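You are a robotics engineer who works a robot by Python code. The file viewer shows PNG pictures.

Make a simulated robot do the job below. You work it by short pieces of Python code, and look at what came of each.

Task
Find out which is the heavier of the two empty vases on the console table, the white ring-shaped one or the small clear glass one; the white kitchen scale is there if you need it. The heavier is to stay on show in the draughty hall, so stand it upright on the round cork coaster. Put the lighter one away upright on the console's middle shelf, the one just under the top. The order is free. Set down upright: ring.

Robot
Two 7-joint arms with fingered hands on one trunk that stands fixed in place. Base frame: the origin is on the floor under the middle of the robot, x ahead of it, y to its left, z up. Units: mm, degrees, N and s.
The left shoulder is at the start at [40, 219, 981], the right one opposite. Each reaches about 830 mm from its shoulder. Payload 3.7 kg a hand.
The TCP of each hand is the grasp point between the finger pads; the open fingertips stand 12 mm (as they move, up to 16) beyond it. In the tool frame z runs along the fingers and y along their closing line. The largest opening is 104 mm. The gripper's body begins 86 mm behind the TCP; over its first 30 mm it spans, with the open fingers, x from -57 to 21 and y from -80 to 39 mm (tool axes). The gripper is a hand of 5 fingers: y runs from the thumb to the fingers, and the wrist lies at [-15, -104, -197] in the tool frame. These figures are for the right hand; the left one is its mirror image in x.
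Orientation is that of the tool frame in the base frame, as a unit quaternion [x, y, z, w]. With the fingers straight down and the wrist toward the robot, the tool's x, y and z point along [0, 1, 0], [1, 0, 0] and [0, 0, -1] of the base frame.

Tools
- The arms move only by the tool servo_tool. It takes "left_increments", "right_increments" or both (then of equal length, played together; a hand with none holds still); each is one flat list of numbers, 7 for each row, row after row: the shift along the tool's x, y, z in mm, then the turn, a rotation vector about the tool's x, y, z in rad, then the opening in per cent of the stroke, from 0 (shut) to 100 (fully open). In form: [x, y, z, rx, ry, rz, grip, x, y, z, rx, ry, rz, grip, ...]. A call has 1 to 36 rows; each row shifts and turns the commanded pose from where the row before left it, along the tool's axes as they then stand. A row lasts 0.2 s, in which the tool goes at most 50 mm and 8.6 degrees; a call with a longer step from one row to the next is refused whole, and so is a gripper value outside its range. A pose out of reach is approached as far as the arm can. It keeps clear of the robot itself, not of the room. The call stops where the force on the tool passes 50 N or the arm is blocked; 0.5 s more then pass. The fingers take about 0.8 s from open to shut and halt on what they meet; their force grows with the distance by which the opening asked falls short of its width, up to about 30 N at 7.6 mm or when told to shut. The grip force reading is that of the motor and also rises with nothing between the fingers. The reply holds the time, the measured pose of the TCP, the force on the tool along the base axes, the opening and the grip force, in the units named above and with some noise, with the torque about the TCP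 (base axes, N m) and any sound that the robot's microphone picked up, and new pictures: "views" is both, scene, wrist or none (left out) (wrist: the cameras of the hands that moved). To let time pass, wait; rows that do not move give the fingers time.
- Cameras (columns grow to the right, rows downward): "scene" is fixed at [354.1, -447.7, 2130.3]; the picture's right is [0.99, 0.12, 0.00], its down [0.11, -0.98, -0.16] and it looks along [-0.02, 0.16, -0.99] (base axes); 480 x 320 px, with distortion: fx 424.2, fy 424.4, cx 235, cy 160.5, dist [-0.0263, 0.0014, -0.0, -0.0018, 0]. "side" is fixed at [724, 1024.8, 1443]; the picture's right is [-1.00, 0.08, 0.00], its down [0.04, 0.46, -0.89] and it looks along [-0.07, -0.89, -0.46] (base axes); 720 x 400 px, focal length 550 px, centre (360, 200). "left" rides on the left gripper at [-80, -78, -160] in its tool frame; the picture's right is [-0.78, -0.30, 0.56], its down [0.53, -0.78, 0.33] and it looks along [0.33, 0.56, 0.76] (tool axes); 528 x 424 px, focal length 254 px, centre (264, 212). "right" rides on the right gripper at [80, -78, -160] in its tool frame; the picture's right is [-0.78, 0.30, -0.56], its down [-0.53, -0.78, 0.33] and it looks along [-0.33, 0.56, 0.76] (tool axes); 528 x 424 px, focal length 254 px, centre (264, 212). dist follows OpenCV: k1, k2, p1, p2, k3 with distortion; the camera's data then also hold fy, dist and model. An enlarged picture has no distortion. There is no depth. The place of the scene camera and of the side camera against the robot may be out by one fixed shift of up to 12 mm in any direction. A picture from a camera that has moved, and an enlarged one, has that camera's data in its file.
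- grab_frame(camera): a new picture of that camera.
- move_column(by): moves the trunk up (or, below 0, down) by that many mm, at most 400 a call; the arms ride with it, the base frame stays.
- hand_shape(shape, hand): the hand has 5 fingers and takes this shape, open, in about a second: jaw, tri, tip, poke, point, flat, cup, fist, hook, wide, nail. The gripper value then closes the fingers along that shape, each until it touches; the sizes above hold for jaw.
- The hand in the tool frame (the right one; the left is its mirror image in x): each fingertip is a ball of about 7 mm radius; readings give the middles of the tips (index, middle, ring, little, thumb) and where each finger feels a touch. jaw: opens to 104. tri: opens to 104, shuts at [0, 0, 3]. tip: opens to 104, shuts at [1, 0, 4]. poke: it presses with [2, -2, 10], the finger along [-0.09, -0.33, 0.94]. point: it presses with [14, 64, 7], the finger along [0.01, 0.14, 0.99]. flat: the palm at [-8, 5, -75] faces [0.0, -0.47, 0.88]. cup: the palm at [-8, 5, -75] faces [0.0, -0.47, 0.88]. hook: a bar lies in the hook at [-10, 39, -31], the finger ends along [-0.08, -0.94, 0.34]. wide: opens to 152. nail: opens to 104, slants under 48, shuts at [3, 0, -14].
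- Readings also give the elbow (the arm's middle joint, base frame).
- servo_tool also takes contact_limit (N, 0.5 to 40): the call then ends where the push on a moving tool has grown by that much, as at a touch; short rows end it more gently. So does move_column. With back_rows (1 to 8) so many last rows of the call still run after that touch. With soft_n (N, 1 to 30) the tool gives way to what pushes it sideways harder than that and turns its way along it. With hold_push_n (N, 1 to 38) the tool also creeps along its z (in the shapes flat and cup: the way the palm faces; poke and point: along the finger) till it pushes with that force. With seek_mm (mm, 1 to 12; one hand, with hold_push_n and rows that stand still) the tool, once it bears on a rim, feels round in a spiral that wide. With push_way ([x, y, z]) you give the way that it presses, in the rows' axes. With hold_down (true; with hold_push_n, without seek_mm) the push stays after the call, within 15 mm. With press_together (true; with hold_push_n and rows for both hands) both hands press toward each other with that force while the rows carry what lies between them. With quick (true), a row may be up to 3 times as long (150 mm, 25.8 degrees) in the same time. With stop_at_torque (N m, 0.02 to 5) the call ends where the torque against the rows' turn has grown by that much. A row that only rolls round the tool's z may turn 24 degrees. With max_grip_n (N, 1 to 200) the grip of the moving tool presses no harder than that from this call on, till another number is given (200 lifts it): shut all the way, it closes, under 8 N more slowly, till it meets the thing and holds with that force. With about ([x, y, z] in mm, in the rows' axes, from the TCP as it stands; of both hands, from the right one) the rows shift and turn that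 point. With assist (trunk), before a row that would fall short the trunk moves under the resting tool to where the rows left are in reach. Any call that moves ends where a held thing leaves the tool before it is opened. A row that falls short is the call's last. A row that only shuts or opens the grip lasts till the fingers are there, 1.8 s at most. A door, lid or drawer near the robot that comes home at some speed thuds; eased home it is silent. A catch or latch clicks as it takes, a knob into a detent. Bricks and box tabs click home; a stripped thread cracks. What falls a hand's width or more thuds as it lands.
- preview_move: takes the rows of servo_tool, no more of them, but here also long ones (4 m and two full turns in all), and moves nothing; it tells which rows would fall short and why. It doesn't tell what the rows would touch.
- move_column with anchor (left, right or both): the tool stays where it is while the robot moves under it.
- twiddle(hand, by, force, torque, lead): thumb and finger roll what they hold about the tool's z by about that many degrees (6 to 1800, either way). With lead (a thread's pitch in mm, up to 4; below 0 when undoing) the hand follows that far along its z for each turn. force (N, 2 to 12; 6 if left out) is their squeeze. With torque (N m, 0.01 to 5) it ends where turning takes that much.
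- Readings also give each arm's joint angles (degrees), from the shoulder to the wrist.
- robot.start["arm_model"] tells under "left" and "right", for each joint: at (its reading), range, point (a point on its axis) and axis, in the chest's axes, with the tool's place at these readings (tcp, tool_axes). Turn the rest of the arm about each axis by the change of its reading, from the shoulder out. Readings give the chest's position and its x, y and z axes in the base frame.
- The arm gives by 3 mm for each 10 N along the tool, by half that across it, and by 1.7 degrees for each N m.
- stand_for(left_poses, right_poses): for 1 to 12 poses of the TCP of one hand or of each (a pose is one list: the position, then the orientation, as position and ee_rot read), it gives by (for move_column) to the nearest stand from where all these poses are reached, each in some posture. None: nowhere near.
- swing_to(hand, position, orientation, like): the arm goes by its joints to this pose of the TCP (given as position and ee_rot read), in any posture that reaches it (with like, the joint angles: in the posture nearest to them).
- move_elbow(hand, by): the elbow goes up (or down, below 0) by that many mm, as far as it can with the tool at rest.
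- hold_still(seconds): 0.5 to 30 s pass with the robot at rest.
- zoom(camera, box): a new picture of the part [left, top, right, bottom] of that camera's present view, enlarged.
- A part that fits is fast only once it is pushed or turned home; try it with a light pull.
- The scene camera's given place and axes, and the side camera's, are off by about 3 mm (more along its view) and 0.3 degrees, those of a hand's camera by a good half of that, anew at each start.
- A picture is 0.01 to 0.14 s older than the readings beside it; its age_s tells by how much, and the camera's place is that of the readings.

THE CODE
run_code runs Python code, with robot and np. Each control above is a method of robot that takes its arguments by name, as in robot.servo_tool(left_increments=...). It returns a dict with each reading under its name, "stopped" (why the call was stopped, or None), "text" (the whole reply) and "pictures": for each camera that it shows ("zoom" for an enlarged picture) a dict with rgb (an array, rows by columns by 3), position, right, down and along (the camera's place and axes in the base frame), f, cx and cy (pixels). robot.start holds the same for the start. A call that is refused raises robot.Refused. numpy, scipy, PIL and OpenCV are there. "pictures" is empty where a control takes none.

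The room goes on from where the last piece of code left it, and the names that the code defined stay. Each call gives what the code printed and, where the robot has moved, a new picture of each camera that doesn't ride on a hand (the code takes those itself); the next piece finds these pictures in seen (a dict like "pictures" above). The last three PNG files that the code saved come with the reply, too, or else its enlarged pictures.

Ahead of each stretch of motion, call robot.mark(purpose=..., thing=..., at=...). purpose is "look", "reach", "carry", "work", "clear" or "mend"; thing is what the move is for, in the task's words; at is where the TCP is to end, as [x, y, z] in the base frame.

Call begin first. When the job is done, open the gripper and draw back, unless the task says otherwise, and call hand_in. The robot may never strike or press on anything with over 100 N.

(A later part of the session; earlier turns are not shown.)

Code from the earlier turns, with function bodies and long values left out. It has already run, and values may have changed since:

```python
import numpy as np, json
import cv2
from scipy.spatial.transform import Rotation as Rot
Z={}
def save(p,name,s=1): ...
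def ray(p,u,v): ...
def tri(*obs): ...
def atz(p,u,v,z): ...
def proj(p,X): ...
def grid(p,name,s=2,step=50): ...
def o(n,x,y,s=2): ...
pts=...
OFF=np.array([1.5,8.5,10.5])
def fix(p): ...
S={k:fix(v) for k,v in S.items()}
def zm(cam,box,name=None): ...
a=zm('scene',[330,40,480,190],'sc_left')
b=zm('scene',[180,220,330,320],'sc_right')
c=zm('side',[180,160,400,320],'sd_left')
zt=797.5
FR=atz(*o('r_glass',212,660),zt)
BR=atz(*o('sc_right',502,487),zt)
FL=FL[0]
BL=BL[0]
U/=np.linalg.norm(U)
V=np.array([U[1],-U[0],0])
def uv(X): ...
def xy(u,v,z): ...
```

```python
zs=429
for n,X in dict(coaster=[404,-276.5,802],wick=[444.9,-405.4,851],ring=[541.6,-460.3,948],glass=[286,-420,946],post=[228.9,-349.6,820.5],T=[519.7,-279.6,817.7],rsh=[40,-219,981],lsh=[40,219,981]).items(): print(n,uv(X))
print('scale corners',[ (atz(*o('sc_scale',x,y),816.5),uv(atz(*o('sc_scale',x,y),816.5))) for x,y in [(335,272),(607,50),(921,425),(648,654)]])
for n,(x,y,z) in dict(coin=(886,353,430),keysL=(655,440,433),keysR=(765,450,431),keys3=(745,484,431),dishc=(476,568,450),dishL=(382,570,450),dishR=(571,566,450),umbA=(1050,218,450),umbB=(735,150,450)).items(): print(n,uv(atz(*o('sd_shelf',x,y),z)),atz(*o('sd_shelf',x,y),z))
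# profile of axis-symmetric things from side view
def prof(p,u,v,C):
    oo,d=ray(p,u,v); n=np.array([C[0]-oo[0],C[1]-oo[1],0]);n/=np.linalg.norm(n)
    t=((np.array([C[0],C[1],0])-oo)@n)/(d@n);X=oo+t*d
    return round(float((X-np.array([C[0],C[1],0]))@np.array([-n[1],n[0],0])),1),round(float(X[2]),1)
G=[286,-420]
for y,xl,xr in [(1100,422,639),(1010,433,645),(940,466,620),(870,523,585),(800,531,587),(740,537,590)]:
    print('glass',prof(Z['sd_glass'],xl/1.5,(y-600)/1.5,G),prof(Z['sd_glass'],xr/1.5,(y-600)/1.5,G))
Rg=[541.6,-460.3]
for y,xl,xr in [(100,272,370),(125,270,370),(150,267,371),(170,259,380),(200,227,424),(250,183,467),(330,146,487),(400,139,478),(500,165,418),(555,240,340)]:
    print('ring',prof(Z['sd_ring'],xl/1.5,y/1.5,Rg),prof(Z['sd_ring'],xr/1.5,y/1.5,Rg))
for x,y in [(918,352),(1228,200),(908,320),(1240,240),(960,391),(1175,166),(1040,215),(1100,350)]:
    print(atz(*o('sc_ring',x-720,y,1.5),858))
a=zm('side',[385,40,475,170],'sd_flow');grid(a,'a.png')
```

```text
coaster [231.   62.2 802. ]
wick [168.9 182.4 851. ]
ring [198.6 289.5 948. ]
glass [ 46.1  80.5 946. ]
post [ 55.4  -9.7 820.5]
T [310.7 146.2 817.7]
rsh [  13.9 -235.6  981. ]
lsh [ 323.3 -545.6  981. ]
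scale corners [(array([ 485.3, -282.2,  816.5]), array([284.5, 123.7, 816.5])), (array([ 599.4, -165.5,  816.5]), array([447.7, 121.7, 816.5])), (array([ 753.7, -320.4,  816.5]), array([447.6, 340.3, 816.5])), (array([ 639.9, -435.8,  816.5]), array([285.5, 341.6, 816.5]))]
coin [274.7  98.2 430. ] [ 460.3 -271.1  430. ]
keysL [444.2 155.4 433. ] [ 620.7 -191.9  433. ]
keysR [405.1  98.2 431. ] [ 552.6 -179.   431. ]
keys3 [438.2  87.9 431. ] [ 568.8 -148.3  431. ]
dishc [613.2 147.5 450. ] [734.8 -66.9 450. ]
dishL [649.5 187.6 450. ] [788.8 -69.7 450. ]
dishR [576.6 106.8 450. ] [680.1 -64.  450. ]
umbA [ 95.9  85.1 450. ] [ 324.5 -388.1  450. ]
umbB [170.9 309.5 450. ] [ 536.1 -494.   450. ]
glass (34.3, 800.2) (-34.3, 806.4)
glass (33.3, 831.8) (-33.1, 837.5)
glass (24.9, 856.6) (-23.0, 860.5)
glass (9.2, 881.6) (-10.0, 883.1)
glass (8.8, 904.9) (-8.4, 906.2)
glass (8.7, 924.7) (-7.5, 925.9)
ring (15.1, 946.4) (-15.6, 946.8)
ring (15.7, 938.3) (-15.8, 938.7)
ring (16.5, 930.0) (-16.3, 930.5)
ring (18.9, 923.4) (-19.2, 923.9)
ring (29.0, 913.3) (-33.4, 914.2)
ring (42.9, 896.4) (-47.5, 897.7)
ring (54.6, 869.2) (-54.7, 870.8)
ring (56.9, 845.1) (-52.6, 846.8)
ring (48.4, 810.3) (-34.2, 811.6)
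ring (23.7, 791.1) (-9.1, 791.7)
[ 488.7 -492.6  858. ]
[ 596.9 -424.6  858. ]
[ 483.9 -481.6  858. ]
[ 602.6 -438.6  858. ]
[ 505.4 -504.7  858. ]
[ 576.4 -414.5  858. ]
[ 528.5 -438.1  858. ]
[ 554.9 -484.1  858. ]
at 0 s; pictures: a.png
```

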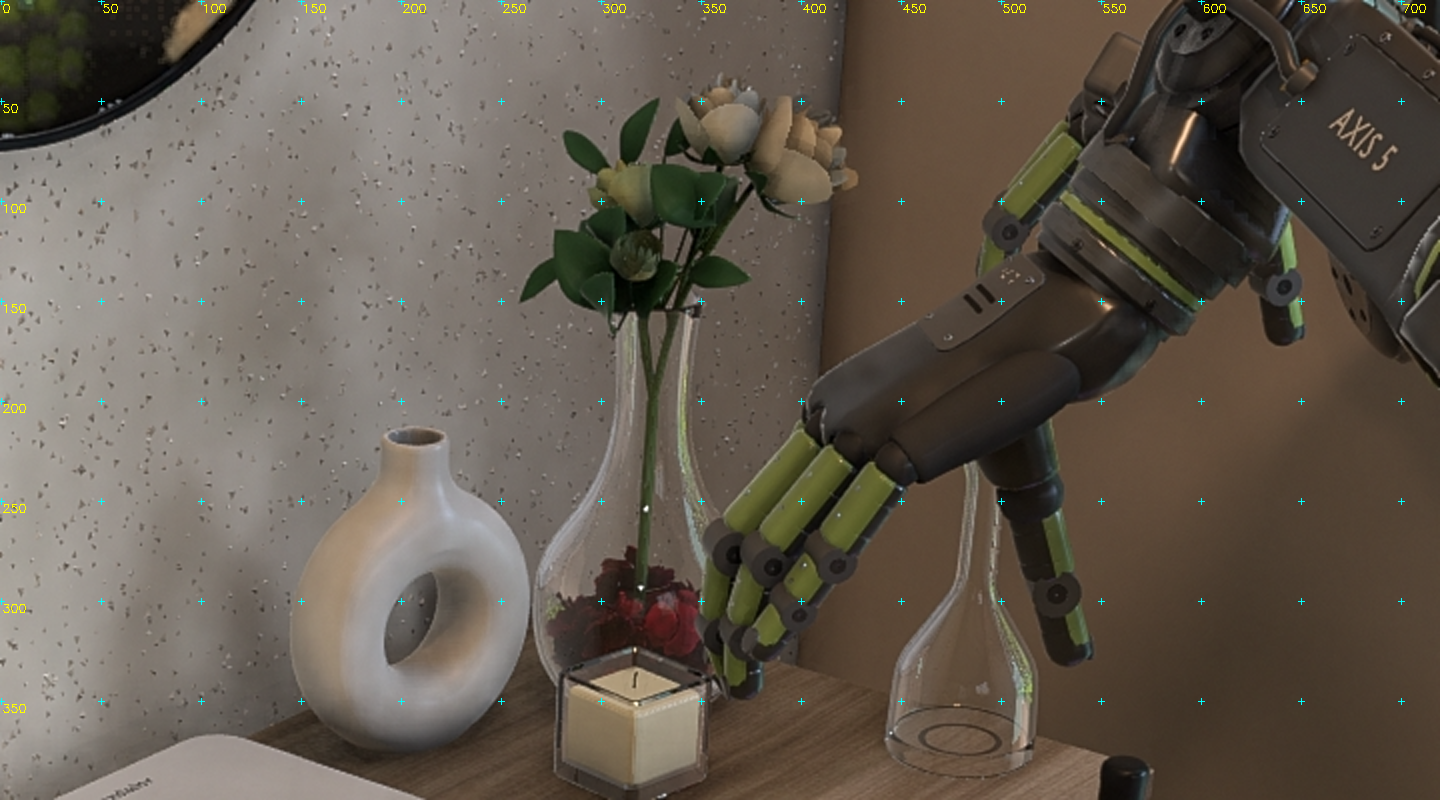

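```python
fl={'peach':((385,110),(805,150)),'white':((480,155),(722,120)),'yellow':((565,203),(625,190)),'bud':((578,108),(635,255))}
for k,(a,b) in fl.items():
    r=tri(o('sc_right',*a),o('sd_flow',*b));print(k,r,uv(r[0]))
A=[(648,208),(657,272),(617,350),(582,345),(412,298),(462,57),(500,63),(535,88),(618,165)]
B=[(520,300),(565,132),(657,99),(750,278),(556,232),(612,332),(655,168),(795,217),(580,222),(612,275)]
for a in A:
    for b in B:
        r=tri(o('sc_right',*a),o('sd_flow',*b))
        if r[1][0]<2.5: print(a,b,r)
print('vase body', [atz(*o('sc_right',x,y),860) for x,y in [(382,180),(500,298),(520,68)]])
print('back post',uv(atz(*o('sc_right',609,438),820)),uv(atz(*o('sc_left',797,457),820)))
print('wall base',[ (z,uv(atz(*o('sc_right',150,628),z)),uv(atz(*o('sc_right',428,398),z))) for z in (0,80,100)])
r=robot.preview_move(right_increments=[0,0,-10,0,0,0,100]);print(r.keys());print(r['text'])
r=robot.grab_frame(camera='right');print(r.keys());print(r['text'])
a=zm('scene',[225,215,315,275],'sc_flow');grid(a,'a.png')
a=zm('side',[375,45,465,125],'sd_flow2');grid(a,'b.png')
a=zm('right',[300,120,480,265],'r_flow');grid(a,'c.png')
```

```text
peach (array([ 367.6, -469.5, 1072.2]), [0.2, 0.2]) [  68.9  173.2 1072.2]
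white (array([ 404.2, -481.6, 1083.5]), [0.6, 0.6]) [  86.3  207.6 1083.5]
yellow (array([ 442.2, -497.1, 1048.9]), [0.9, 0.9]) [ 102.3  245.4 1048.9]
bud (array([ 444.2, -460.2, 1029.1]), [0.1, 0.1]) [ 129.7  220.7 1029.1]
(648, 208) (565, 132) (array([ 471.3, -494.2, 1076.3]), [0.8, 0.8])
(648, 208) (556, 232) (array([ 475. , -495.6, 1030.9]), [0.7, 0.7])
(657, 272) (520, 300) (array([ 486. , -522.1,  992. ]), [0.2, 0.2])
(617, 350) (565, 132) (array([ 464.3, -548.3, 1063.9]), [1.1, 1.1])
(582, 345) (580, 222) (array([ 455. , -551.7, 1020.6]), [1.1, 1.1])
(462, 57) (750, 278) (array([ 395.5, -445.4, 1021.6]), [1.0, 1.0])
(618, 165) (580, 222) (array([ 463.7, -480.8, 1038.7]), [2.3, 2.3])
vase body [array([ 372.6, -503.6,  860. ]), array([ 432. , -549.7,  860. ]), array([ 430.1, -445.9,  860. ])]
back post [ 57.7 360.1 820. ] [747.1 358.3 820. ]
wall base [(0, array([-306.4,  384.1,    0. ]), array([-38.2, 382.7,   0. ])), (80, array([-292.2,  375.4,   80. ]), array([-34.2, 374. ,  80. ])), (100, array([-288.7,  373.2,  100. ]), array([-33.2, 371.8, 100. ]))]
dict_keys(['stopped', 'text', 'every row is in reach', 'right fingertips at the last pose, as now bent (base frame)', 'pictures'])
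every row is in reach
right fingertips at the last pose, as now bent (base frame): [[299.0, -345.0, 1034.0], [300.0, -362.0, 1033.0], [300.0, -379.0, 1037.0], [298.0, -394.0, 1056.0], [182.0, -351.0, 1035.0]]
dict_keys(['stopped', 'text', 'taken', 'pictures'])
taken
at 0 s; pictures: scene, side, a.png, b.png, c.png
```

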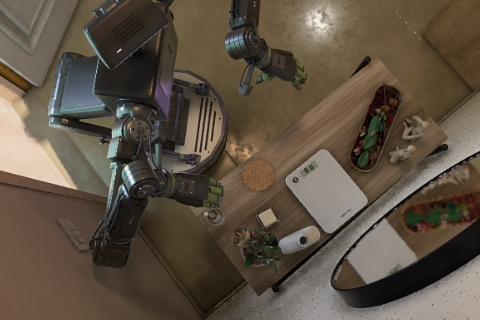

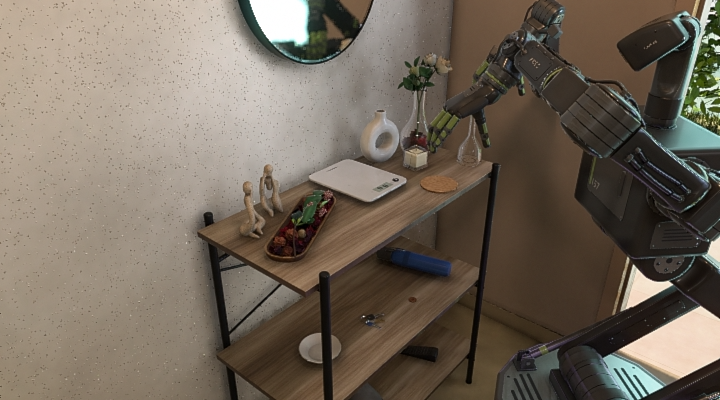

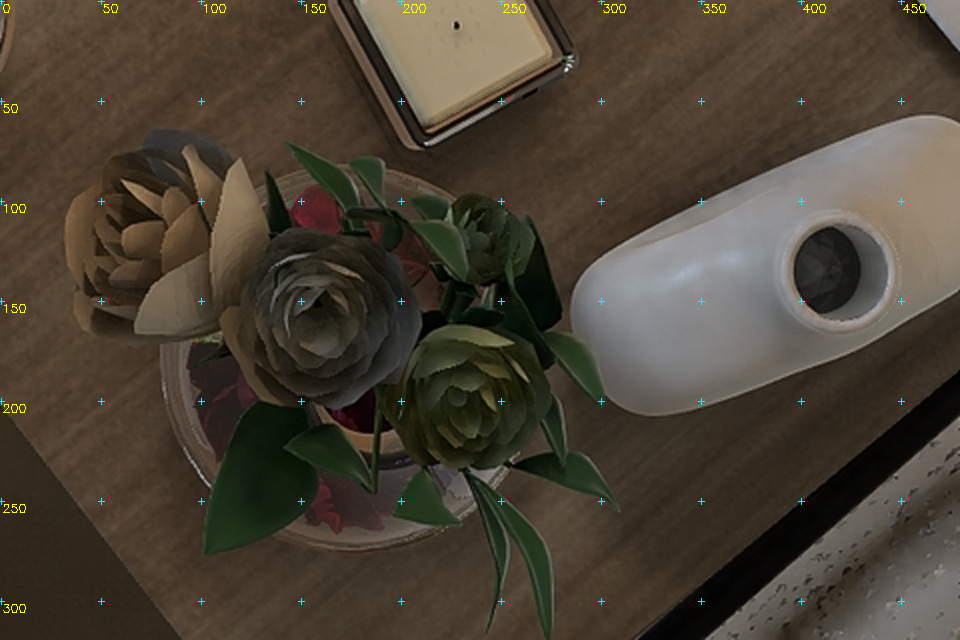

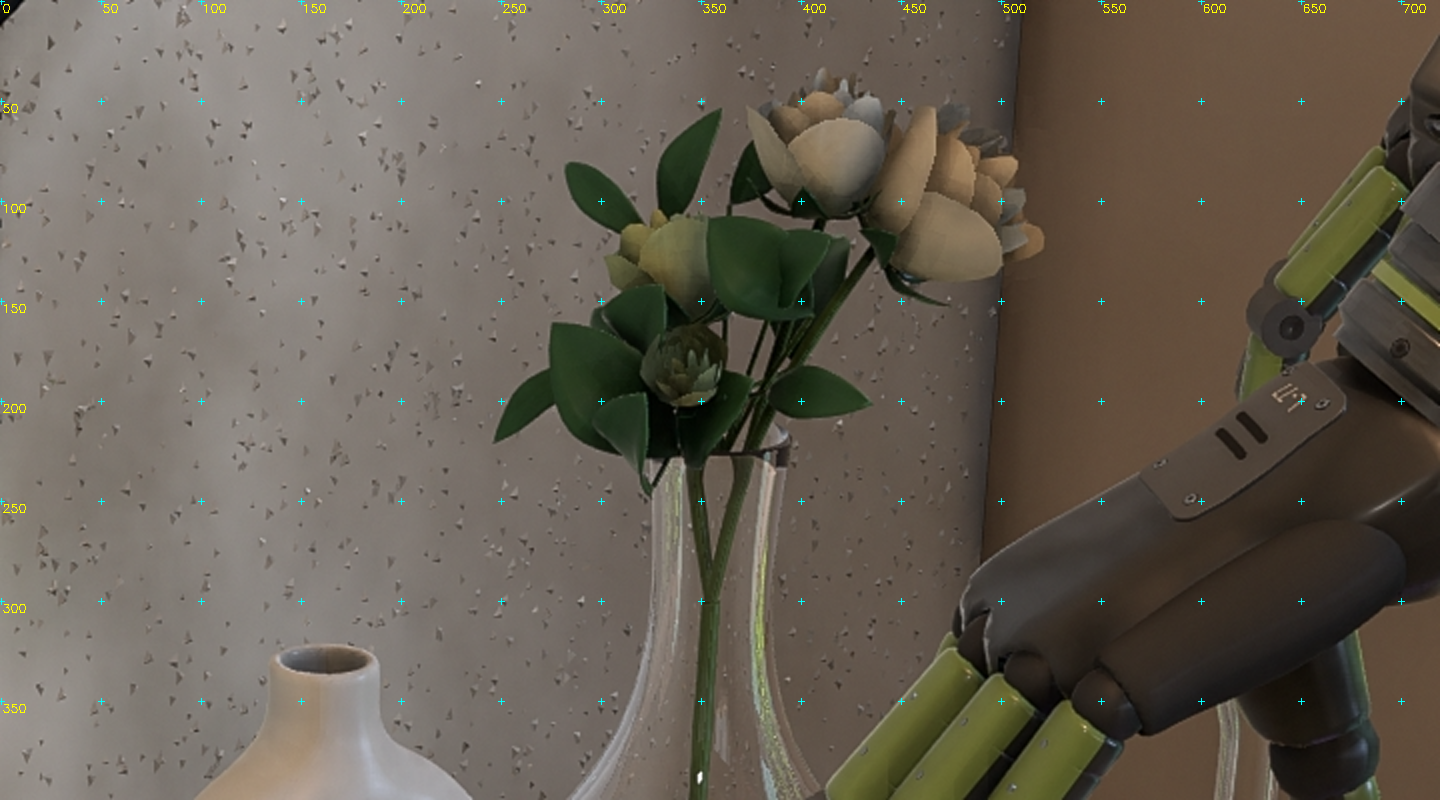

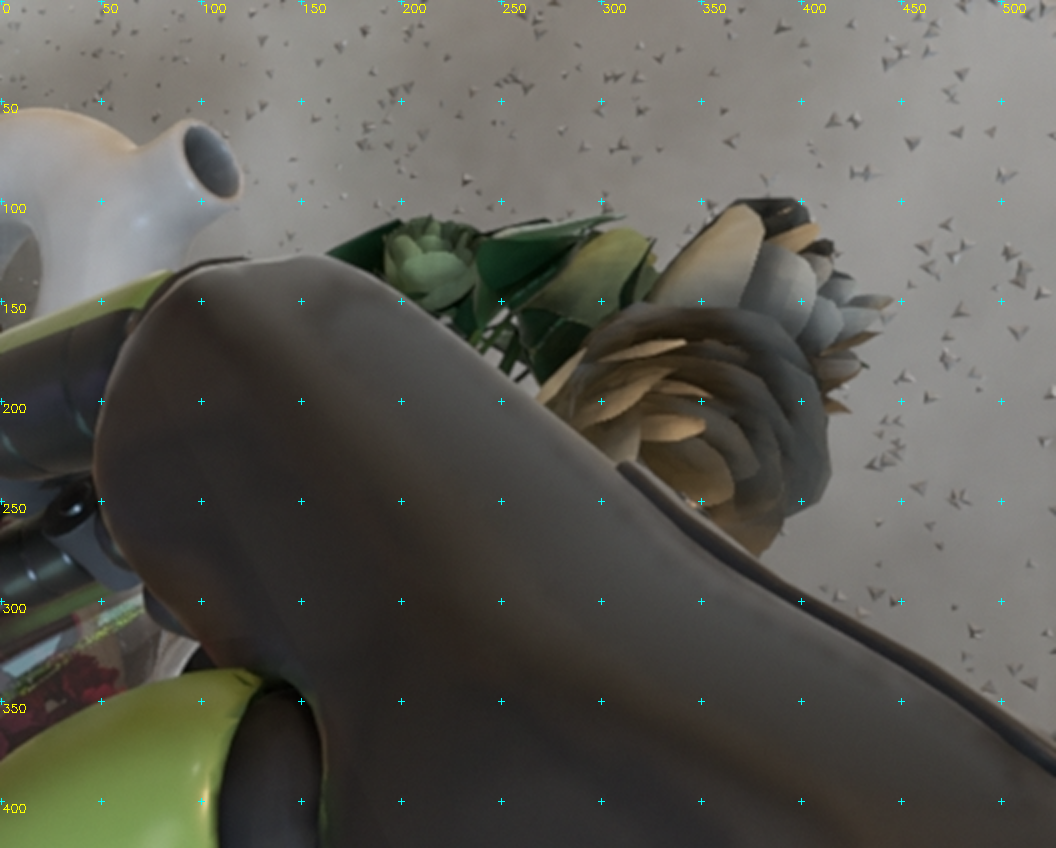

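```python
from scipy.optimize import least_squares
from scipy.spatial import ConvexHull
# ring outline points (body only)
sc=[(908,320),(915,288),(945,264),(1000,237),(1060,207),(1120,180),(1175,166),(1210,180),(1232,212),(1240,243),(1228,272),(1190,298),(1140,326),(1080,357),(1020,378),(965,391),(935,381),(915,352)]
sc=np.array([((x-720)/1.5,y/1.5) for x,y in sc])
sd=np.array([(183,250),(158,296),(144,345),(138,400),(146,455),(165,500),(200,540),(345,553),(385,533),(420,497),(455,447),(478,395),(487,335),(478,272),(455,226),(424,196),(215,213)])/1.5
def ringpts(P,n=60,m=24):
    cx,cy,cz,az,Rm,ra,rb=P
    th,ph=np.meshgrid(np.linspace(0,2*np.pi,n,endpoint=False),np.linspace(0,2*np.pi,m,endpoint=False))
    rr=Rm+ra*np.cos(ph); a=np.array([np.cos(az),np.sin(az),0]); b=np.array([np.sin(az),-np.cos(az),0])
    return (np.array([cx,cy,cz])+(rr*np.cos(th))[...,None]*a+(rr*np.sin(th))[...,None]*np.array([0,0,1])+(rb*np.sin(ph))[...,None]*b).reshape(-1,3)
def res(P):
    X=ringpts(P);out=[]
    for p,q,s in ((Z['sc_ring'],sc,1270/2249),(Z['sd_ring'],sd,1600/3280)):
        h=ConvexHull(proj(p,X)).equations
        out+=list((q@h[:,:2].T+h[:,2]).max(1)*s)
    return np.array(out)
f=least_squares(res,[541.6,-460.3,858,np.radians(30),42,22,24],diff_step=1e-3)
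RP=f.x;print(RP.round(1),np.degrees(RP[3]),np.abs(f.fun).max())
ims=[]
for n in ('sc_ring','sd_ring','r_all'):
    im=Z[n]['rgb'].copy()
    for u,v in proj(Z[n],ringpts(RP,36,12)): cv2.circle(im,(int(u),int(v)),1,(255,0,0),-1)
    ims.append(cv2.copyMakeBorder(im,0,424-im.shape[0],0,0,0))
save(np.hstack(ims),'a.png')

AM=robot.start['arm_model']
def fk(h,q,chest):
    m=AM[h];Rr=np.eye(3);t=np.zeros(3);P=[];A=[]
    for i in range(7):
        a=np.array(m['axis'][i]);a=a/np.linalg.norm(a);p=np.array(m['point'][i])
        P.append(Rr@p+t+chest);A.append(Rr@a)
        Ri=Rot.from_rotvec(a*np.radians(q[i]-m['at'][i])).as_matrix()
        t=Rr@(p-Ri@p)+t;Rr=Rr@Ri
    return Rr@np.array(m['tcp'])+t+chest,Rr@np.array(m['tool_axes']).T,np.array(P),np.array(A)
st=robot.start
for h in('left','right'):
    p,R_,P,A=fk(h,st[h+'_joint angles'],np.array(st['chest position']));print(p,P[3],st[h+'_elbow'],np.linalg.norm(P[3]-P[1]),np.linalg.norm(P[5]-P[3]))
```

```text
[ 5.423e+02 -4.594e+02  8.577e+02  6.000e-01  4.630e+01  1.860e+01
  2.190e+01] 31.518094132183343 1.7620617479240803
[ 424.5351817   -39.88587042 1009.21196592] [ 297.25332407  264.88985348 1162.89314122] [294.3, 263.4, 1165.4] 317.81415973083176 293.44631252995293
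[ 241.62071189 -349.98875767 1027.01528131] [  37.95274634 -535.80278893 1007.77308434] [40.2, -533.9, 1009.7] 317.8312294821311 293.45243044784974
at 0 s; pictures: a.png
```

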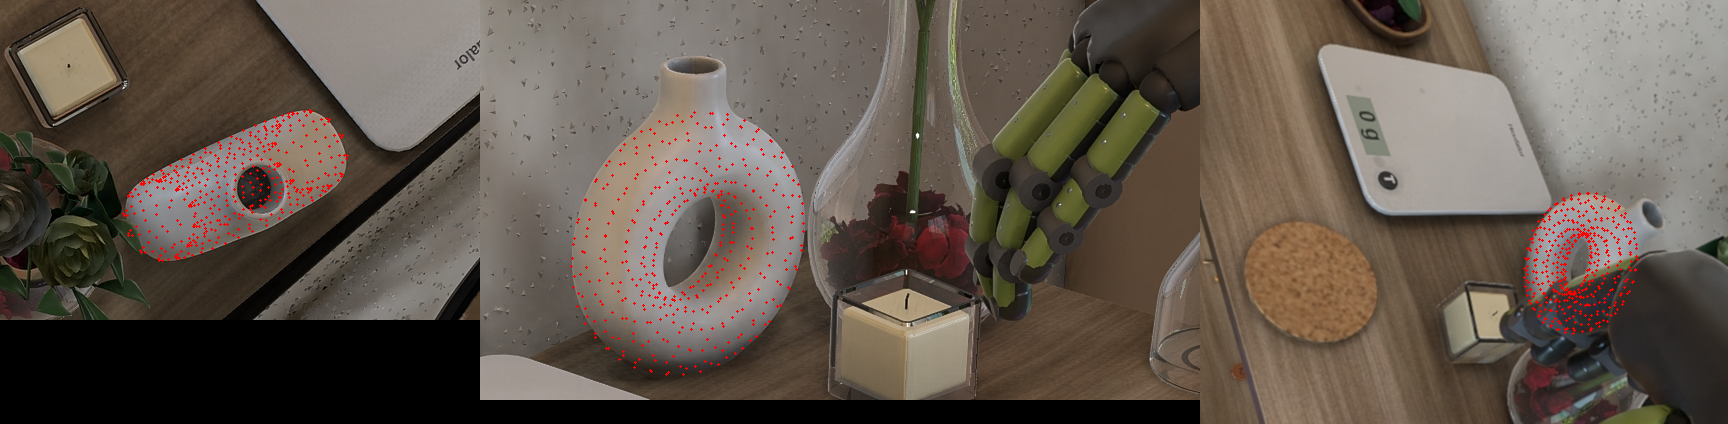

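```python
np.set_printoptions(suppress=True,precision=1,linewidth=170)
from scipy.spatial.transform import Slerp
from scipy.interpolate import PchipInterpolator
def hv(az): return np.array([np.cos(np.radians(az)),np.sin(np.radians(az)),0.])
UP=np.array([0,0,1.])
def frame(y,z):
    y=y/np.linalg.norm(y);z=z-(z@y)*y;z/=np.linalg.norm(z);return np.column_stack([np.cross(y,z),y,z])
def side(h,az,pitch):
    z=hv(az)*np.cos(np.radians(pitch))-UP*np.sin(np.radians(pitch))
    return frame(hv(az+90 if h=='left' else az-90),z)
def Q(R_): return Rot.from_matrix(R_).as_quat().tolist()
last=robot.start
def pose(h,r=None):
    r=r or last;return np.array(r[h+'_position'],float),Rot.from_quat(r[h+'_ee_rot']).as_matrix()
def path(wps,n=None,vmax=42,wmax=7.5,ease=True):
    # wps: list of (p,R,grip); smooth curve through them
    P=np.array([w[0] for w in wps],float);Rs=Rot.from_matrix([w[1] for w in wps]);Gp=np.array([w[2] for w in wps],float)
    d=[max(np.linalg.norm(P[i+1]-P[i])/vmax,np.degrees((Rs[i].inv()*Rs[i+1]).magnitude())/wmax,1e-2) for i in range(len(P)-1)]
    s=np.r_[0,np.cumsum(d)];cp=PchipInterpolator(s,P);sl=Slerp(s,Rs)
    m=n or int(np.ceil(s[-1]))+(2 if ease else 0)
    while True:
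        w=np.ones(m)
        if ease and m>3: w[0]=.5;w[-1]=.35;w[-2]=.7
        t=np.clip(np.r_[0,np.cumsum(w)]/w.sum()*s[-1],0,s[-1])
        pp=cp(t);rr=sl(t)
        if n or (np.linalg.norm(np.diff(pp,axis=0),axis=1).max()<49 and np.degrees((rr[:-1].inv()*rr[1:]).magnitude()).max()<8.5):break
        m+=1
    return [(pp[i],rr[i].as_matrix(),float(np.interp(t[i],s,Gp))) for i in range(m+1)]
def rows(pt):
    out=[]
    for a,b in zip(pt[:-1],pt[1:]):
        out+=list(a[1].T@(b[0]-a[0]))+list(Rot.from_matrix(a[1].T@b[1]).as_rotvec())+[b[2]]
    return [float(x) for x in out]
def ik(h,q,p,R_,chest):
    q=np.array(q,float);lim=np.array(AM[h]['range'])
    for it in range(60):
        p0,R0,P,A=fk(h,q,chest)
        e=np.r_[(p-p0)/300,Rot.from_matrix(R_@R0.T).as_rotvec()]
        if np.linalg.norm(e)<1e-3:break
        J=np.vstack([np.cross(A,p0-P).T/300,A.T])
        w=np.clip(np.minimum(q-lim[:,0],lim[:,1]-q)/20,.02,1)
        dq=w*((J*w).T@np.linalg.solve((J*w)@(J*w).T+1e-4*np.eye(6),e))
        q=np.clip(q+np.degrees(np.clip(dq,-.1,.1)),lim[:,0],lim[:,1])
    return q,np.linalg.norm(e)*300
def sim(h,pt,q=None,chest=None,show=True):
    q=np.array(last[h+'_joint angles']) if q is None else q
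    chest=np.array(last['chest position']) if chest is None else chest
    out=[]
    for i,(p,R_,g) in enumerate(pt):
        q,e=ik(h,q,p,R_,chest);P=fk(h,q,chest)[2];out.append((q,P,p,R_,g))
        if show: print(i,'tcp',p.round(),'el',P[3].round(),'wr',P[5].round(),'q',q.round(),'err %.0f'%e)
    return out
def spheres(h,s):
    q,P,p,R_,g=s;o_=[]
    for t in np.linspace(0,1,7): o_.append((*(P[1]+t*(P[3]-P[1])),58))
    for t in np.linspace(0,1,7): o_.append((*(P[3]+t*(P[5]-P[3])),52))
    sx=1 if h=='right' else -1;w=g/100*52+7
    L=[(-15,-75,-158,42),(-15,-50,-125,38),(-35,-15,-100,25),(0,-15,-100,25),(-38,15,-78,20),(3,18,-78,20),(-18,18,-78,20),(80,-78,-160,22),(0,-50,-75,22),(0,-(w+50)/2,-35,12),(0,-w,2,9)]
    for x in (6,-11,-28,-45): L+=[(x,w,3 if x>-40 else -17,9),(x,35+w*.45,-40,12)]
    for x,y,z,r in L: o_.append((*(p+R_@np.array([sx*x,y,z])),r))
    return np.array(o_)
def dist(a,b): return (np.linalg.norm(a[:,None,:3]-b[None,:,:3],axis=2)-a[:,None,3]-b[None,:,3]).min()
FLW=np.array([(367.6,-469.5,1072,32),(404,-481.6,1083,30),(442,-497,1049,26),(444,-460,1029,16),(471,-494,1076,5),(470,-485,1020,12),(486,-522,992,5),(395,-445,1021,6),(425,-455,1065,15),(427,-498,990,25),(427,-498,940,25),(427,-498,860,56)])
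GLS=np.array([(286,-420,z,r) for z,r in ((830,38),(880,15),(900,10),(920,10),(938,14))])
RC=np.array([542,-459.7,0]);RAZ=31.5
Rr=side('right',RAZ+180-180,90)
Rr=frame(hv(RAZ-90),-UP*np.cos(np.radians(18))-hv(RAZ)*np.sin(np.radians(18)))
pr=RC+hv(RAZ)*6+UP*899
pR,RR=pose('right');pL,RL=pose('left')
Rm=Slerp([0,1],Rot.from_matrix([RR,Rr]))(0.55).as_matrix()
ptR=path([(pR,RR,100),(np.array([440,-335,1030.]),Rm,90),(pr+UP*95+hv(RAZ)*25+hv(RAZ+90)*5,Rr,78)])
sR=sim('right',ptR)
print([round(dist(spheres('right',s),FLW)) for s in sR],[round(dist(spheres('right',s),GLS)) for s in sR])
ptR2=path([ptR[-1],(pr,Rr,78)]);sR2=sim('right',ptR2,sR[-1][0])
print([round(dist(spheres('right',s),FLW)) for s in sR2])
print(robot.preview_move(right_increments=rows(ptR+ptR2[1:]))['text'])
```

```text
0 tcp [ 241. -352. 1025.] el [  51. -536.  999.] wr [ 137. -367. 1223.] q [  58.   89.   11.  129.  111. -114.   44.] err 0
1 tcp [ 262. -347. 1027.] el [   0. -527. 1048.] wr [ 159. -354. 1225.] q [ 46. 103.  11. 128. 112. -99.  42.] err 0
2 tcp [ 304. -341. 1028.] el [ -10. -500. 1121.] wr [ 204. -331. 1228.] q [ 28. 117.  17. 125. 110. -86.  46.] err 0
3 tcp [ 344. -337. 1029.] el [  10. -471. 1172.] wr [ 249. -311. 1230.] q [ 15. 126.  20. 121. 109. -80.  51.] err 0
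4 tcp [ 381. -336. 1030.] el [  42. -442. 1208.] wr [ 294. -293. 1231.] q [  4. 134.  23. 115. 109. -77.  56.] err 0
5 tcp [ 417. -335. 1030.] el [  80. -417. 1227.] wr [ 338. -278. 1232.] q [ -5. 140.  26. 108. 108. -77.  60.] err 0
6 tcp [ 450. -336. 1030.] el [ 123. -402. 1228.] wr [ 382. -264. 1231.] q [-15. 143.  31. 100. 105. -81.  64.] err 0
7 tcp [ 481. -347. 1026.] el [ 162. -395. 1216.] wr [ 425. -264. 1225.] q [-24. 144.  36.  91. 101. -87.  67.] err 0
8 tcp [ 511. -371. 1018.] el [ 198. -391. 1197.] wr [ 467. -276. 1215.] q [-33. 145.  41.  81.  96. -91.  67.] err 0
9 tcp [ 539. -402. 1007.] el [ 231. -388. 1172.] wr [ 509. -297. 1202.] q [-42. 145.  46.  70.  90. -95.  65.] err 0
10 tcp [ 557. -427.  998.] el [ 255. -385. 1147.] wr [ 537. -316. 1192.] q [-50. 146.  53.  60.  83. -98.  62.] err 0
11 tcp [ 566. -439.  994.] el [ 268. -383. 1131.] wr [ 551. -326. 1186.] q [ -54.  146.   58.   55.   78. -100.   60.] err 0
[54, 44, 33, 35, 33, 37, 45, 48, 52, 52, 58, 45] [71, 78, 97, 111, 123, 143, 166, 184, 177, 153, 131, 117]
0 tcp [ 566. -439.  994.] el [ 268. -383. 1131.] wr [ 551. -326. 1186.] q [ -54.  146.   58.   55.   78. -100.   60.] err 0
1 tcp [ 563. -442.  981.] el [ 263. -385. 1137.] wr [ 548. -328. 1173.] q [-52. 146.  52.  58.  82. -97.  63.] err 0
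2 tcp [ 558. -447.  954.] el [ 255. -389. 1143.] wr [ 543. -333. 1146.] q [-50. 145.  43.  63.  87. -92.  67.] err 0
3 tcp [ 553. -451.  927.] el [ 251. -392. 1146.] wr [ 538. -338. 1120.] q [-48. 145.  37.  68.  90. -87.  70.] err 0
4 tcp [ 549. -455.  908.] el [ 249. -394. 1146.] wr [ 534. -341. 1101.] q [-48. 145.  33.  70.  91. -84.  72.] err 0
5 tcp [ 547. -457.  899.] el [ 248. -395. 1146.] wr [ 532. -343. 1091.] q [-48. 144.  32.  72.  91. -82.  73.] err 0
[45, 45, 40, 33, 29, 26]
every row is in reach
right fingertips at the last pose, as now bent (base frame): [[581.0, -503.0, 896.0], [568.0, -512.0, 901.0], [555.0, -520.0, 910.0], [547.0, -523.0, 932.0], [516.0, -406.0, 899.0]]
at 0 s; pictures: scene, side
```

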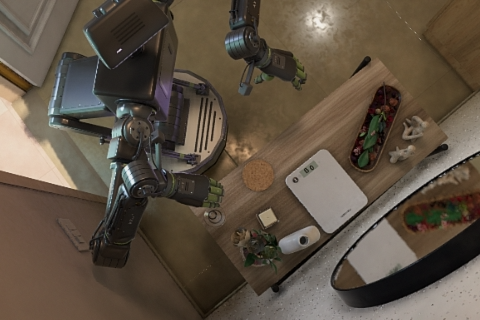

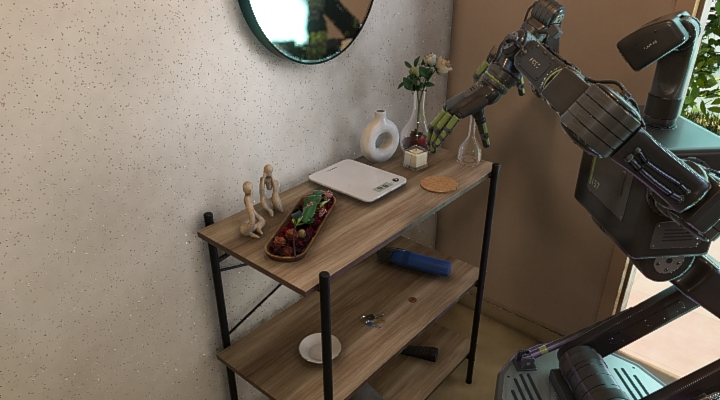

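```python
rng=np.random.default_rng(0)
def sols(h,p,R_,dz=0,N=60):
    ch=np.array(last['chest position'])+[0,0,dz];lim=np.array(AM[h]['range']);out=[]
    for k in range(N):
        q0=np.clip(np.array(last[h+'_joint angles'])+rng.normal(0,45,7),lim[:,0]+5,lim[:,1]-5)
        q,e=ik(h,q0,p,R_,ch)
        if e<2: out.append((q,fk(h,q,ch)[2],p,R_,78))
    return sorted(out,key=lambda s:s[1][3][2])
for dz in (0,130):
    print('dz',dz)
    for s in sols('right',pr,Rr,dz)[::4]:
        sp=spheres('right',s)[:14];print(s[1][3].round(),s[0].round(),round(dist(sp,FLW)),round(dist(sp,GLS)))
pg=np.array([286,-420,922.])
for az,pit in((-110,20),(-95,20),(-80,25)):
    Rg=side('left',az,pit);print(az,pit)
    for s in sols('left',pg,Rg,0,30)[::4]:
        print(s[1][3].round(),s[1][5].round(),s[0].round(),round(dist(spheres('left',s),FLW)),round(dist(spheres('left',s),spheres('right',sR2[-1]))))
```

```text
dz 0
[ 332. -298.  881.] [  67.   14.    4.   72.  -39. -115.   13.] 66 45
[ 273. -436.  990.] [  90.   46.  -68.   72.   39. -115.   58.] -5 -16
[ 273. -436.  990.] [  90.   46.  -68.   72.   39. -115.   59.] -5 -16
[ 273. -436.  990.] [  90.   46.  -68.   72.   39. -115.   59.] -5 -16
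[ 273. -436.  991.] [  90.   46.  -69.   72.   39. -115.   59.] -5 -15
[ 272. -437.  993.] [  91.   47.  -70.   72.   40. -115.   59.] -5 -13
[ 270. -439. 1001.] [  93.   47.  -74.   72.   43. -113.   61.] -9 -4
[ 261. -442. 1037.] [ 104.   48.  -93.   72.   56. -107.   66.] -19 32
[ 255. -437. 1069.] [ -66.  133.   70.   72.   66. -101.   70.] -17 64
[ 249. -410. 1127.] [ 128.   39. -139.   72.   84.  -88.   73.] 12 113
[ 249. -399. 1141.] [-49. 143.  34.  72.  89. -84.  73.] 22 125
[ 248. -394. 1147.] [-48. 145.  32.  72.  92. -82.  73.] 27 131
[ 249. -393. 1148.] [-48. 145.  31.  72.  92. -82.  73.] 28 132
[ 249. -392. 1149.] [-47. 145.  30.  72.  92. -82.  73.] 29 133
[ 249. -386. 1155.] [-46. 147.  27.  72.  95. -80.  73.] 34 138
dz 130
[ 275. -365.  952.] [  52.   28.  -15.   76.   -9. -112.   39.] 33 -14
[ 274. -368.  954.] [  52.   29.  -16.   76.   -8. -112.   40.] 32 -16
[ 273. -373.  958.] [  53.   30.  -19.   76.   -6. -113.   41.] 29 -20
[ 263. -419. 1002.] [  60.   41.  -41.   76.   17. -111.   56.] 3 -4
[ 262. -427. 1015.] [  63.   43.  -47.   76.   22. -110.   59.] -5 9
[ 259. -450. 1102.] [ 87.  50. -90.  76.  50. -99.  75.] -21 97
[ 268. -428. 1187.] [ 112.   44. -132.   75.   73.  -82.   84.] 25 163
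[ 274. -409. 1215.] [ 118.   39. -145.   75.   82.  -75.   86.] 45 183
[ 275. -405. 1218.] [-62. 142.  33.  76.  83. -74.  86.] 47 185
[ 276. -402. 1222.] [-61. 143.  31.  76.  84. -73.  86.] 49 187
[ 278. -397. 1227.] [-60. 144.  29.  76.  86. -71.  86.] 53 190
[ 278. -394. 1230.] [-60. 145.  27.  76.  87. -71.  86.] 54 192
[ 280. -389. 1234.] [-59. 146.  25.  76.  89. -69.  86.] 57 194
[ 281. -385. 1237.] [-58. 147.  23.  76.  90. -68.  86.] 58 196
[ 328. -200. 1246.] [ 118.   -5.  147.   75.  -12.   34. -127.] 90 230
-110 20
[321.  77. 931.] [ 253. -205.  975.] [ 80. -23. -84.  86.  25. -44. 135.] 56 23
[322.  77. 934.] [ 253. -205.  975.] [ 80. -23. -84.  86.  25. -44. 136.] 56 23
[325.  79. 960.] [ 253. -205.  975.] [ 86. -23. -88.  86.  25. -41. 143.] 56 23
[326.  79. 972.] [ 253. -205.  975.] [ 88. -23. -90.  86.  24. -40. 147.] 56 23
[326.  78. 994.] [ 253. -205.  975.] [ 93. -23. -93.  86.  24. -38. 153.] 56 23
[ 323.   77. 1014.] [ 253. -205.  975.] [ 97. -23. -96.  86.  23. -37. 160.] 56 23
-95 20
-80 25
at 0 s; pictures: none, as the robot has not moved
```

```python
a=zm('right',[255,245,305,290],'r_lip');grid(a,'a.png')
a=zm('scene',[197,202,232,230],'sc_glass2');grid(a,'b.png')
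print('mirror',[uv((lambda oo,d:oo+d*((345-uv(oo)[1])/(d@V)))(*ray(S['side'],u,v))) for u,v in [(310,63),(350,45),(372,5),(270,52)]])
pg=np.array([286,-420,920.])
for az,pit in((-118,8),(-112,8),(-124,5)):
    Rg=side('left',az,pit)
    pre=pg-Rg[:,2]*75
    ptL=path([(pL,RL,100),(np.array([385,-205,955.]),Slerp([0,1],Rot.from_matrix([RL,Rg]))(0.62).as_matrix(),80),(pre,Rg,58)])
    ptL2=path([ptL[-1],(pg,Rg,58)])
    print(az,pit,len(ptL))
    sL=sim('left',ptL+ptL2[1:],show=(az==-118))
    print([round(dist(spheres('left',s),spheres('right',sR[0]))) for s in sL])
    print(robot.preview_move(left_increments=rows(ptL+ptL2[1:]))['text'])
```

```text
mirror [array([ 412.8,  345. , 1111.6]), array([ 262.9,  345. , 1131.9]), array([ 172.6,  345. , 1222.8]), array([ 538.2,  345. , 1159.1])]
-118 8 15
0 tcp [ 423.  -43. 1008.] el [ 298.  262. 1163.] wr [ 319.  -28. 1205.] q [125.  11. -86.  97.  89. -94.  86.] err 0
1 tcp [ 423.  -50. 1004.] el [ 301.  267. 1156.] wr [ 322.  -23. 1202.] q [124.  12. -85.  98.  89. -92.  87.] err 0
2 tcp [421. -66. 996.] el [ 309.  275. 1142.] wr [ 327.  -14. 1192.] q [121.  14. -83.  99.  88. -87.  89.] err 0
3 tcp [418. -85. 989.] el [ 316.  280. 1127.] wr [ 331.   -8. 1180.] q [118.  15. -82. 101.  87. -82.  91.] err 0
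4 tcp [ 414. -105.  982.] el [ 324.  284. 1111.] wr [ 335.   -4. 1166.] q [114.  15. -81. 103.  85. -76.  94.] err 0
5 tcp [ 408. -126.  975.] el [ 331.  285. 1093.] wr [ 338.   -3. 1149.] q [111.  15. -80. 104.  82. -71.  97.] err 0
6 tcp [ 401. -149.  969.] el [ 338.  283. 1074.] wr [ 340.   -5. 1129.] q [107.  15. -80. 105.  79. -65.  99.] err 0
7 tcp [ 394. -173.  963.] el [ 345.  278. 1054.] wr [ 342.  -10. 1107.] q [103.  14. -80. 106.  75. -59. 103.] err 0
8 tcp [ 387. -198.  957.] el [ 351.  270. 1031.] wr [ 344.  -19. 1083.] q [ 99.  13. -80. 106.  70. -53. 106.] err 0
9 tcp [ 379. -224.  951.] el [ 355.  258. 1007.] wr [ 345.  -31. 1058.] q [ 94.  11. -80. 106.  64. -47. 109.] err 0
10 tcp [ 367. -253.  945.] el [358. 241. 979.] wr [ 342.  -48. 1031.] q [ 89.   7. -80. 104.  57. -42. 113.] err 0
11 tcp [ 354. -285.  940.] el [357. 217. 947.] wr [ 337.  -70. 1003.] q [ 83.   3. -80. 102.  49. -37. 117.] err 0
12 tcp [ 338. -318.  935.] el [350. 188. 911.] wr [330. -98. 974.] q [ 77.  -2. -79.  98.  41. -32. 120.] err 0
13 tcp [ 327. -342.  932.] el [340. 166. 886.] wr [ 324. -119.  953.] q [ 72.  -6. -78.  95.  35. -28. 120.] err 0
14 tcp [ 321. -354.  930.] el [333. 154. 874.] wr [ 321. -131.  943.] q [ 69.  -8. -78.  93.  33. -26. 121.] err 0
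15 tcp [ 314. -367.  928.] el [329. 141. 871.] wr [ 314. -144.  941.] q [ 68. -11. -78.  91.  31. -27. 121.] err 0
16 tcp [ 300. -393.  924.] el [319. 115. 866.] wr [ 301. -170.  937.] q [ 67. -16. -79.  87.  28. -27. 122.] err 0
17 tcp [ 291. -411.  921.] el [311.  97. 866.] wr [ 291. -188.  934.] q [ 66. -19. -79.  84.  26. -27. 123.] err 0
18 tcp [ 286. -420.  920.] el [309.  89. 869.] wr [ 286. -197.  933.] q [ 67. -21. -80.  83.  24. -27. 125.] err 0
[193, 195, 199, 202, 204, 205, 200, 180, 159, 138, 115, 94, 79, 75, 75, 73, 67, 61, 59]
every row is in reach
left fingertips at the last pose, as now bent (base frame): [[336.0, -449.0, 927.0], [337.0, -448.0, 910.0], [341.0, -443.0, 894.0], [348.0, -423.0, 882.0], [233.0, -392.0, 921.0]]
-112 8 15
[193, 195, 198, 200, 201, 201, 198, 177, 157, 135, 113, 93, 79, 76, 77, 75, 67, 60, 58]
every row is in reach
left fingertips at the last pose, as now bent (base frame): [[338.0, -444.0, 927.0], [340.0, -443.0, 910.0], [343.0, -437.0, 894.0], [348.0, -417.0, 882.0], [231.0, -398.0, 921.0]]
-124 5 16
[193, 195, 200, 204, 208, 211, 211, 192, 173, 154, 134, 113, 94, 81, 78, 78, 77, 71, 67, 65]
every row is in reach
left fingertips at the last pose, as now bent (base frame): [[332.0, -454.0, 927.0], [334.0, -454.0, 910.0], [337.0, -450.0, 894.0], [346.0, -432.0, 881.0], [236.0, -387.0, 921.0]]
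at 0 s; pictures: scene, side, a.png, b.png
```

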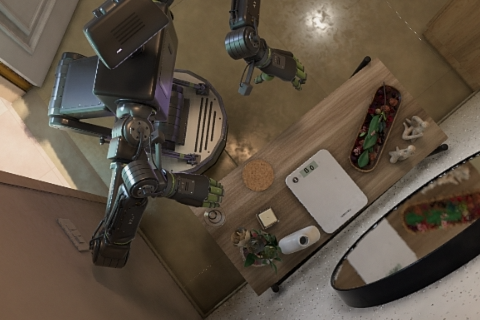

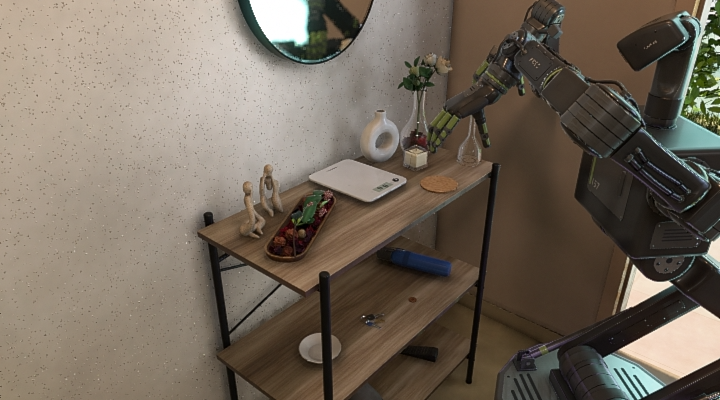

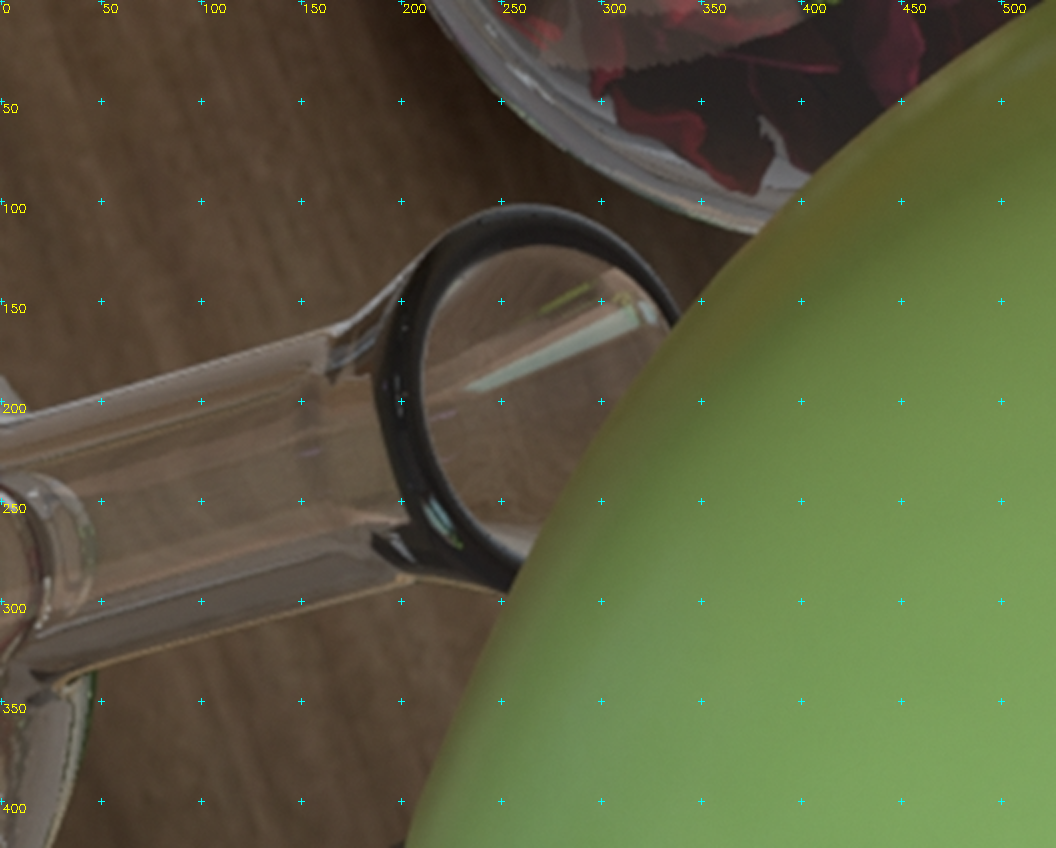

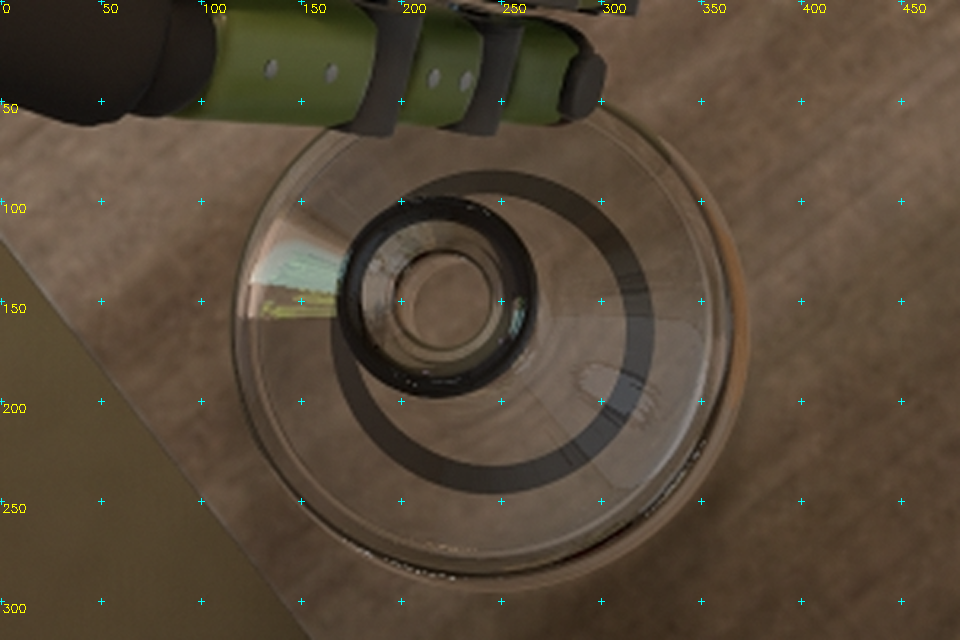

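```python
pg=np.array([286,-420,917.]);Rg=side('left',-118,8)
robot.mark(purpose='reach',thing='small clear glass vase',at=pg.tolist())
last=robot.hand_shape(shape='tri',hand='left')
CMD={h:(*pose(h),100) for h in('left','right')}
def rep(r,hs=('left','right')):
    print('t',r['time_s'],'stopped',r['stopped'])
    for h in hs: print(h,{k[len(h)+1:]:v for k,v in r.items() if k.startswith(h+'_')})
    print({k:v for k,v in r.items() if not k.startswith(('left_','right_')) and k not in('text','pictures','time_s','stopped','chest axes')})
def go(L=None,R=None,**kw):
    global last
    a={}
    if L: a['left_increments']=rows(L)
    if R: a['right_increments']=rows(R)
    last=robot.servo_tool(**a,**kw)
    for h,pt in(('left',L),('right',R)):
        if pt: CMD[h]=pt[-1] if not last['stopped'] else (*pose(h),pt[-1][2])
    rep(last,[h for h,pt in(('left',L),('right',R)) if pt]);return last
def mid(Ra,Rb,t): return Slerp([0,1],Rot.from_matrix([Ra,Rb]))(t).as_matrix()
pre=pg-Rg[:,2]*75
ptL=path([CMD['left'],(np.array([385,-205,953.]),mid(RL,Rg,.62),80),(pre,Rg,58)])
r=go(L=ptL,views='wrist')
print(r['text'])
p=r['pictures']['left'];Z['l1']=p
im=p['rgb'].copy()
for u,v in proj(p,[[286,-420,z] for z in(798,840,882,917,946)]): cv2.circle(im,(int(u),int(v)),1,(255,0,0),-1)
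save(im,'a.png',2)
```

```text
t 4.2 stopped None
left {'position': [320.3, -353.2, 928.5], 'ee_rot': [0.648, 0.387, -0.563, 0.337], 'ft_force': [0.3, -0.8, -0.2], 'moment': [0.05, 0.0, 0.01], 'gripper_width': 56.3, 'finger_force': 0.2, 'shape': 'tri', 'fingertips': [[-8.7, 40.3, 4.5], [8.7, 33.9, 4.1], [24.6, -7.3, -55.5], [36.0, -7.4, -61.6], [-0.7, -32.1, 3.0]], 'joint angles': [74.0, -6.8, -82.5, 93.4, 27.7, -23.3, 131.3], 'elbow': [341.3, 161.7, 895.5]}
{"left joints allow a turn about the tool's z of": [80.0, -100.0], 'trunk travel left (down, up)': [-218.0, 254.0], 'chest position': [-0.2, -3.6, 979.3]}
time_s: 4.2
left_position: [320.3, -353.2, 928.5]
left_ee_rot: [0.648, 0.387, -0.563, 0.337]
left_ft_force: [0.3, -0.8, -0.2]
left_moment: [0.05, 0.0, 0.01]
left_gripper_width: 56.3
left_finger_force: 0.2
left_shape: tri
left_fingertips: [[-8.7, 40.3, 4.5], [8.7, 33.9, 4.1], [24.6, -7.3, -55.5], [36.0, -7.4, -61.6], [-0.7, -32.1, 3.0]]
left_joint angles: [74.0, -6.8, -82.5, 93.4, 27.7, -23.3, 131.3]
left_elbow: [341.3, 161.7, 895.5]
right_position: [240.4, -351.7, 1025.3]
right_ee_rot: [0.707, 0.707, 0.001, -0.001]
right_ft_force: [0.1, -0.3, 0.6]
right_moment: [-0.03, -0.02, -0.01]
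right_gripper_width: 103.5
right_finger_force: 0.2
right_shape: jaw
right_fingertips: [[6.3, 57.9, 2.9], [-10.8, 58.6, 4.4], [-28.1, 59.1, 0.7], [-42.7, 57.0, -19.5], [0.3, -59.5, 2.2]]
right_joint angles: [54.5, 93.7, 12.1, 129.0, 112.4, -110.2, 42.8]
right_elbow: [32.3, -532.3, 1009.6]
left joints allow a turn about the tool's z of: [80.0, -100.0]
trunk travel left (down, up): [-218.0, 254.0]
chest position: [-0.2, -3.6, 979.3]
chest axes: [[1.0, 0.0, 0.0002], [0.0, 1.0, 0.0027], [-0.0002, -0.0027, 1.0]]
at 4 s; pictures: scene, side, a.png
```

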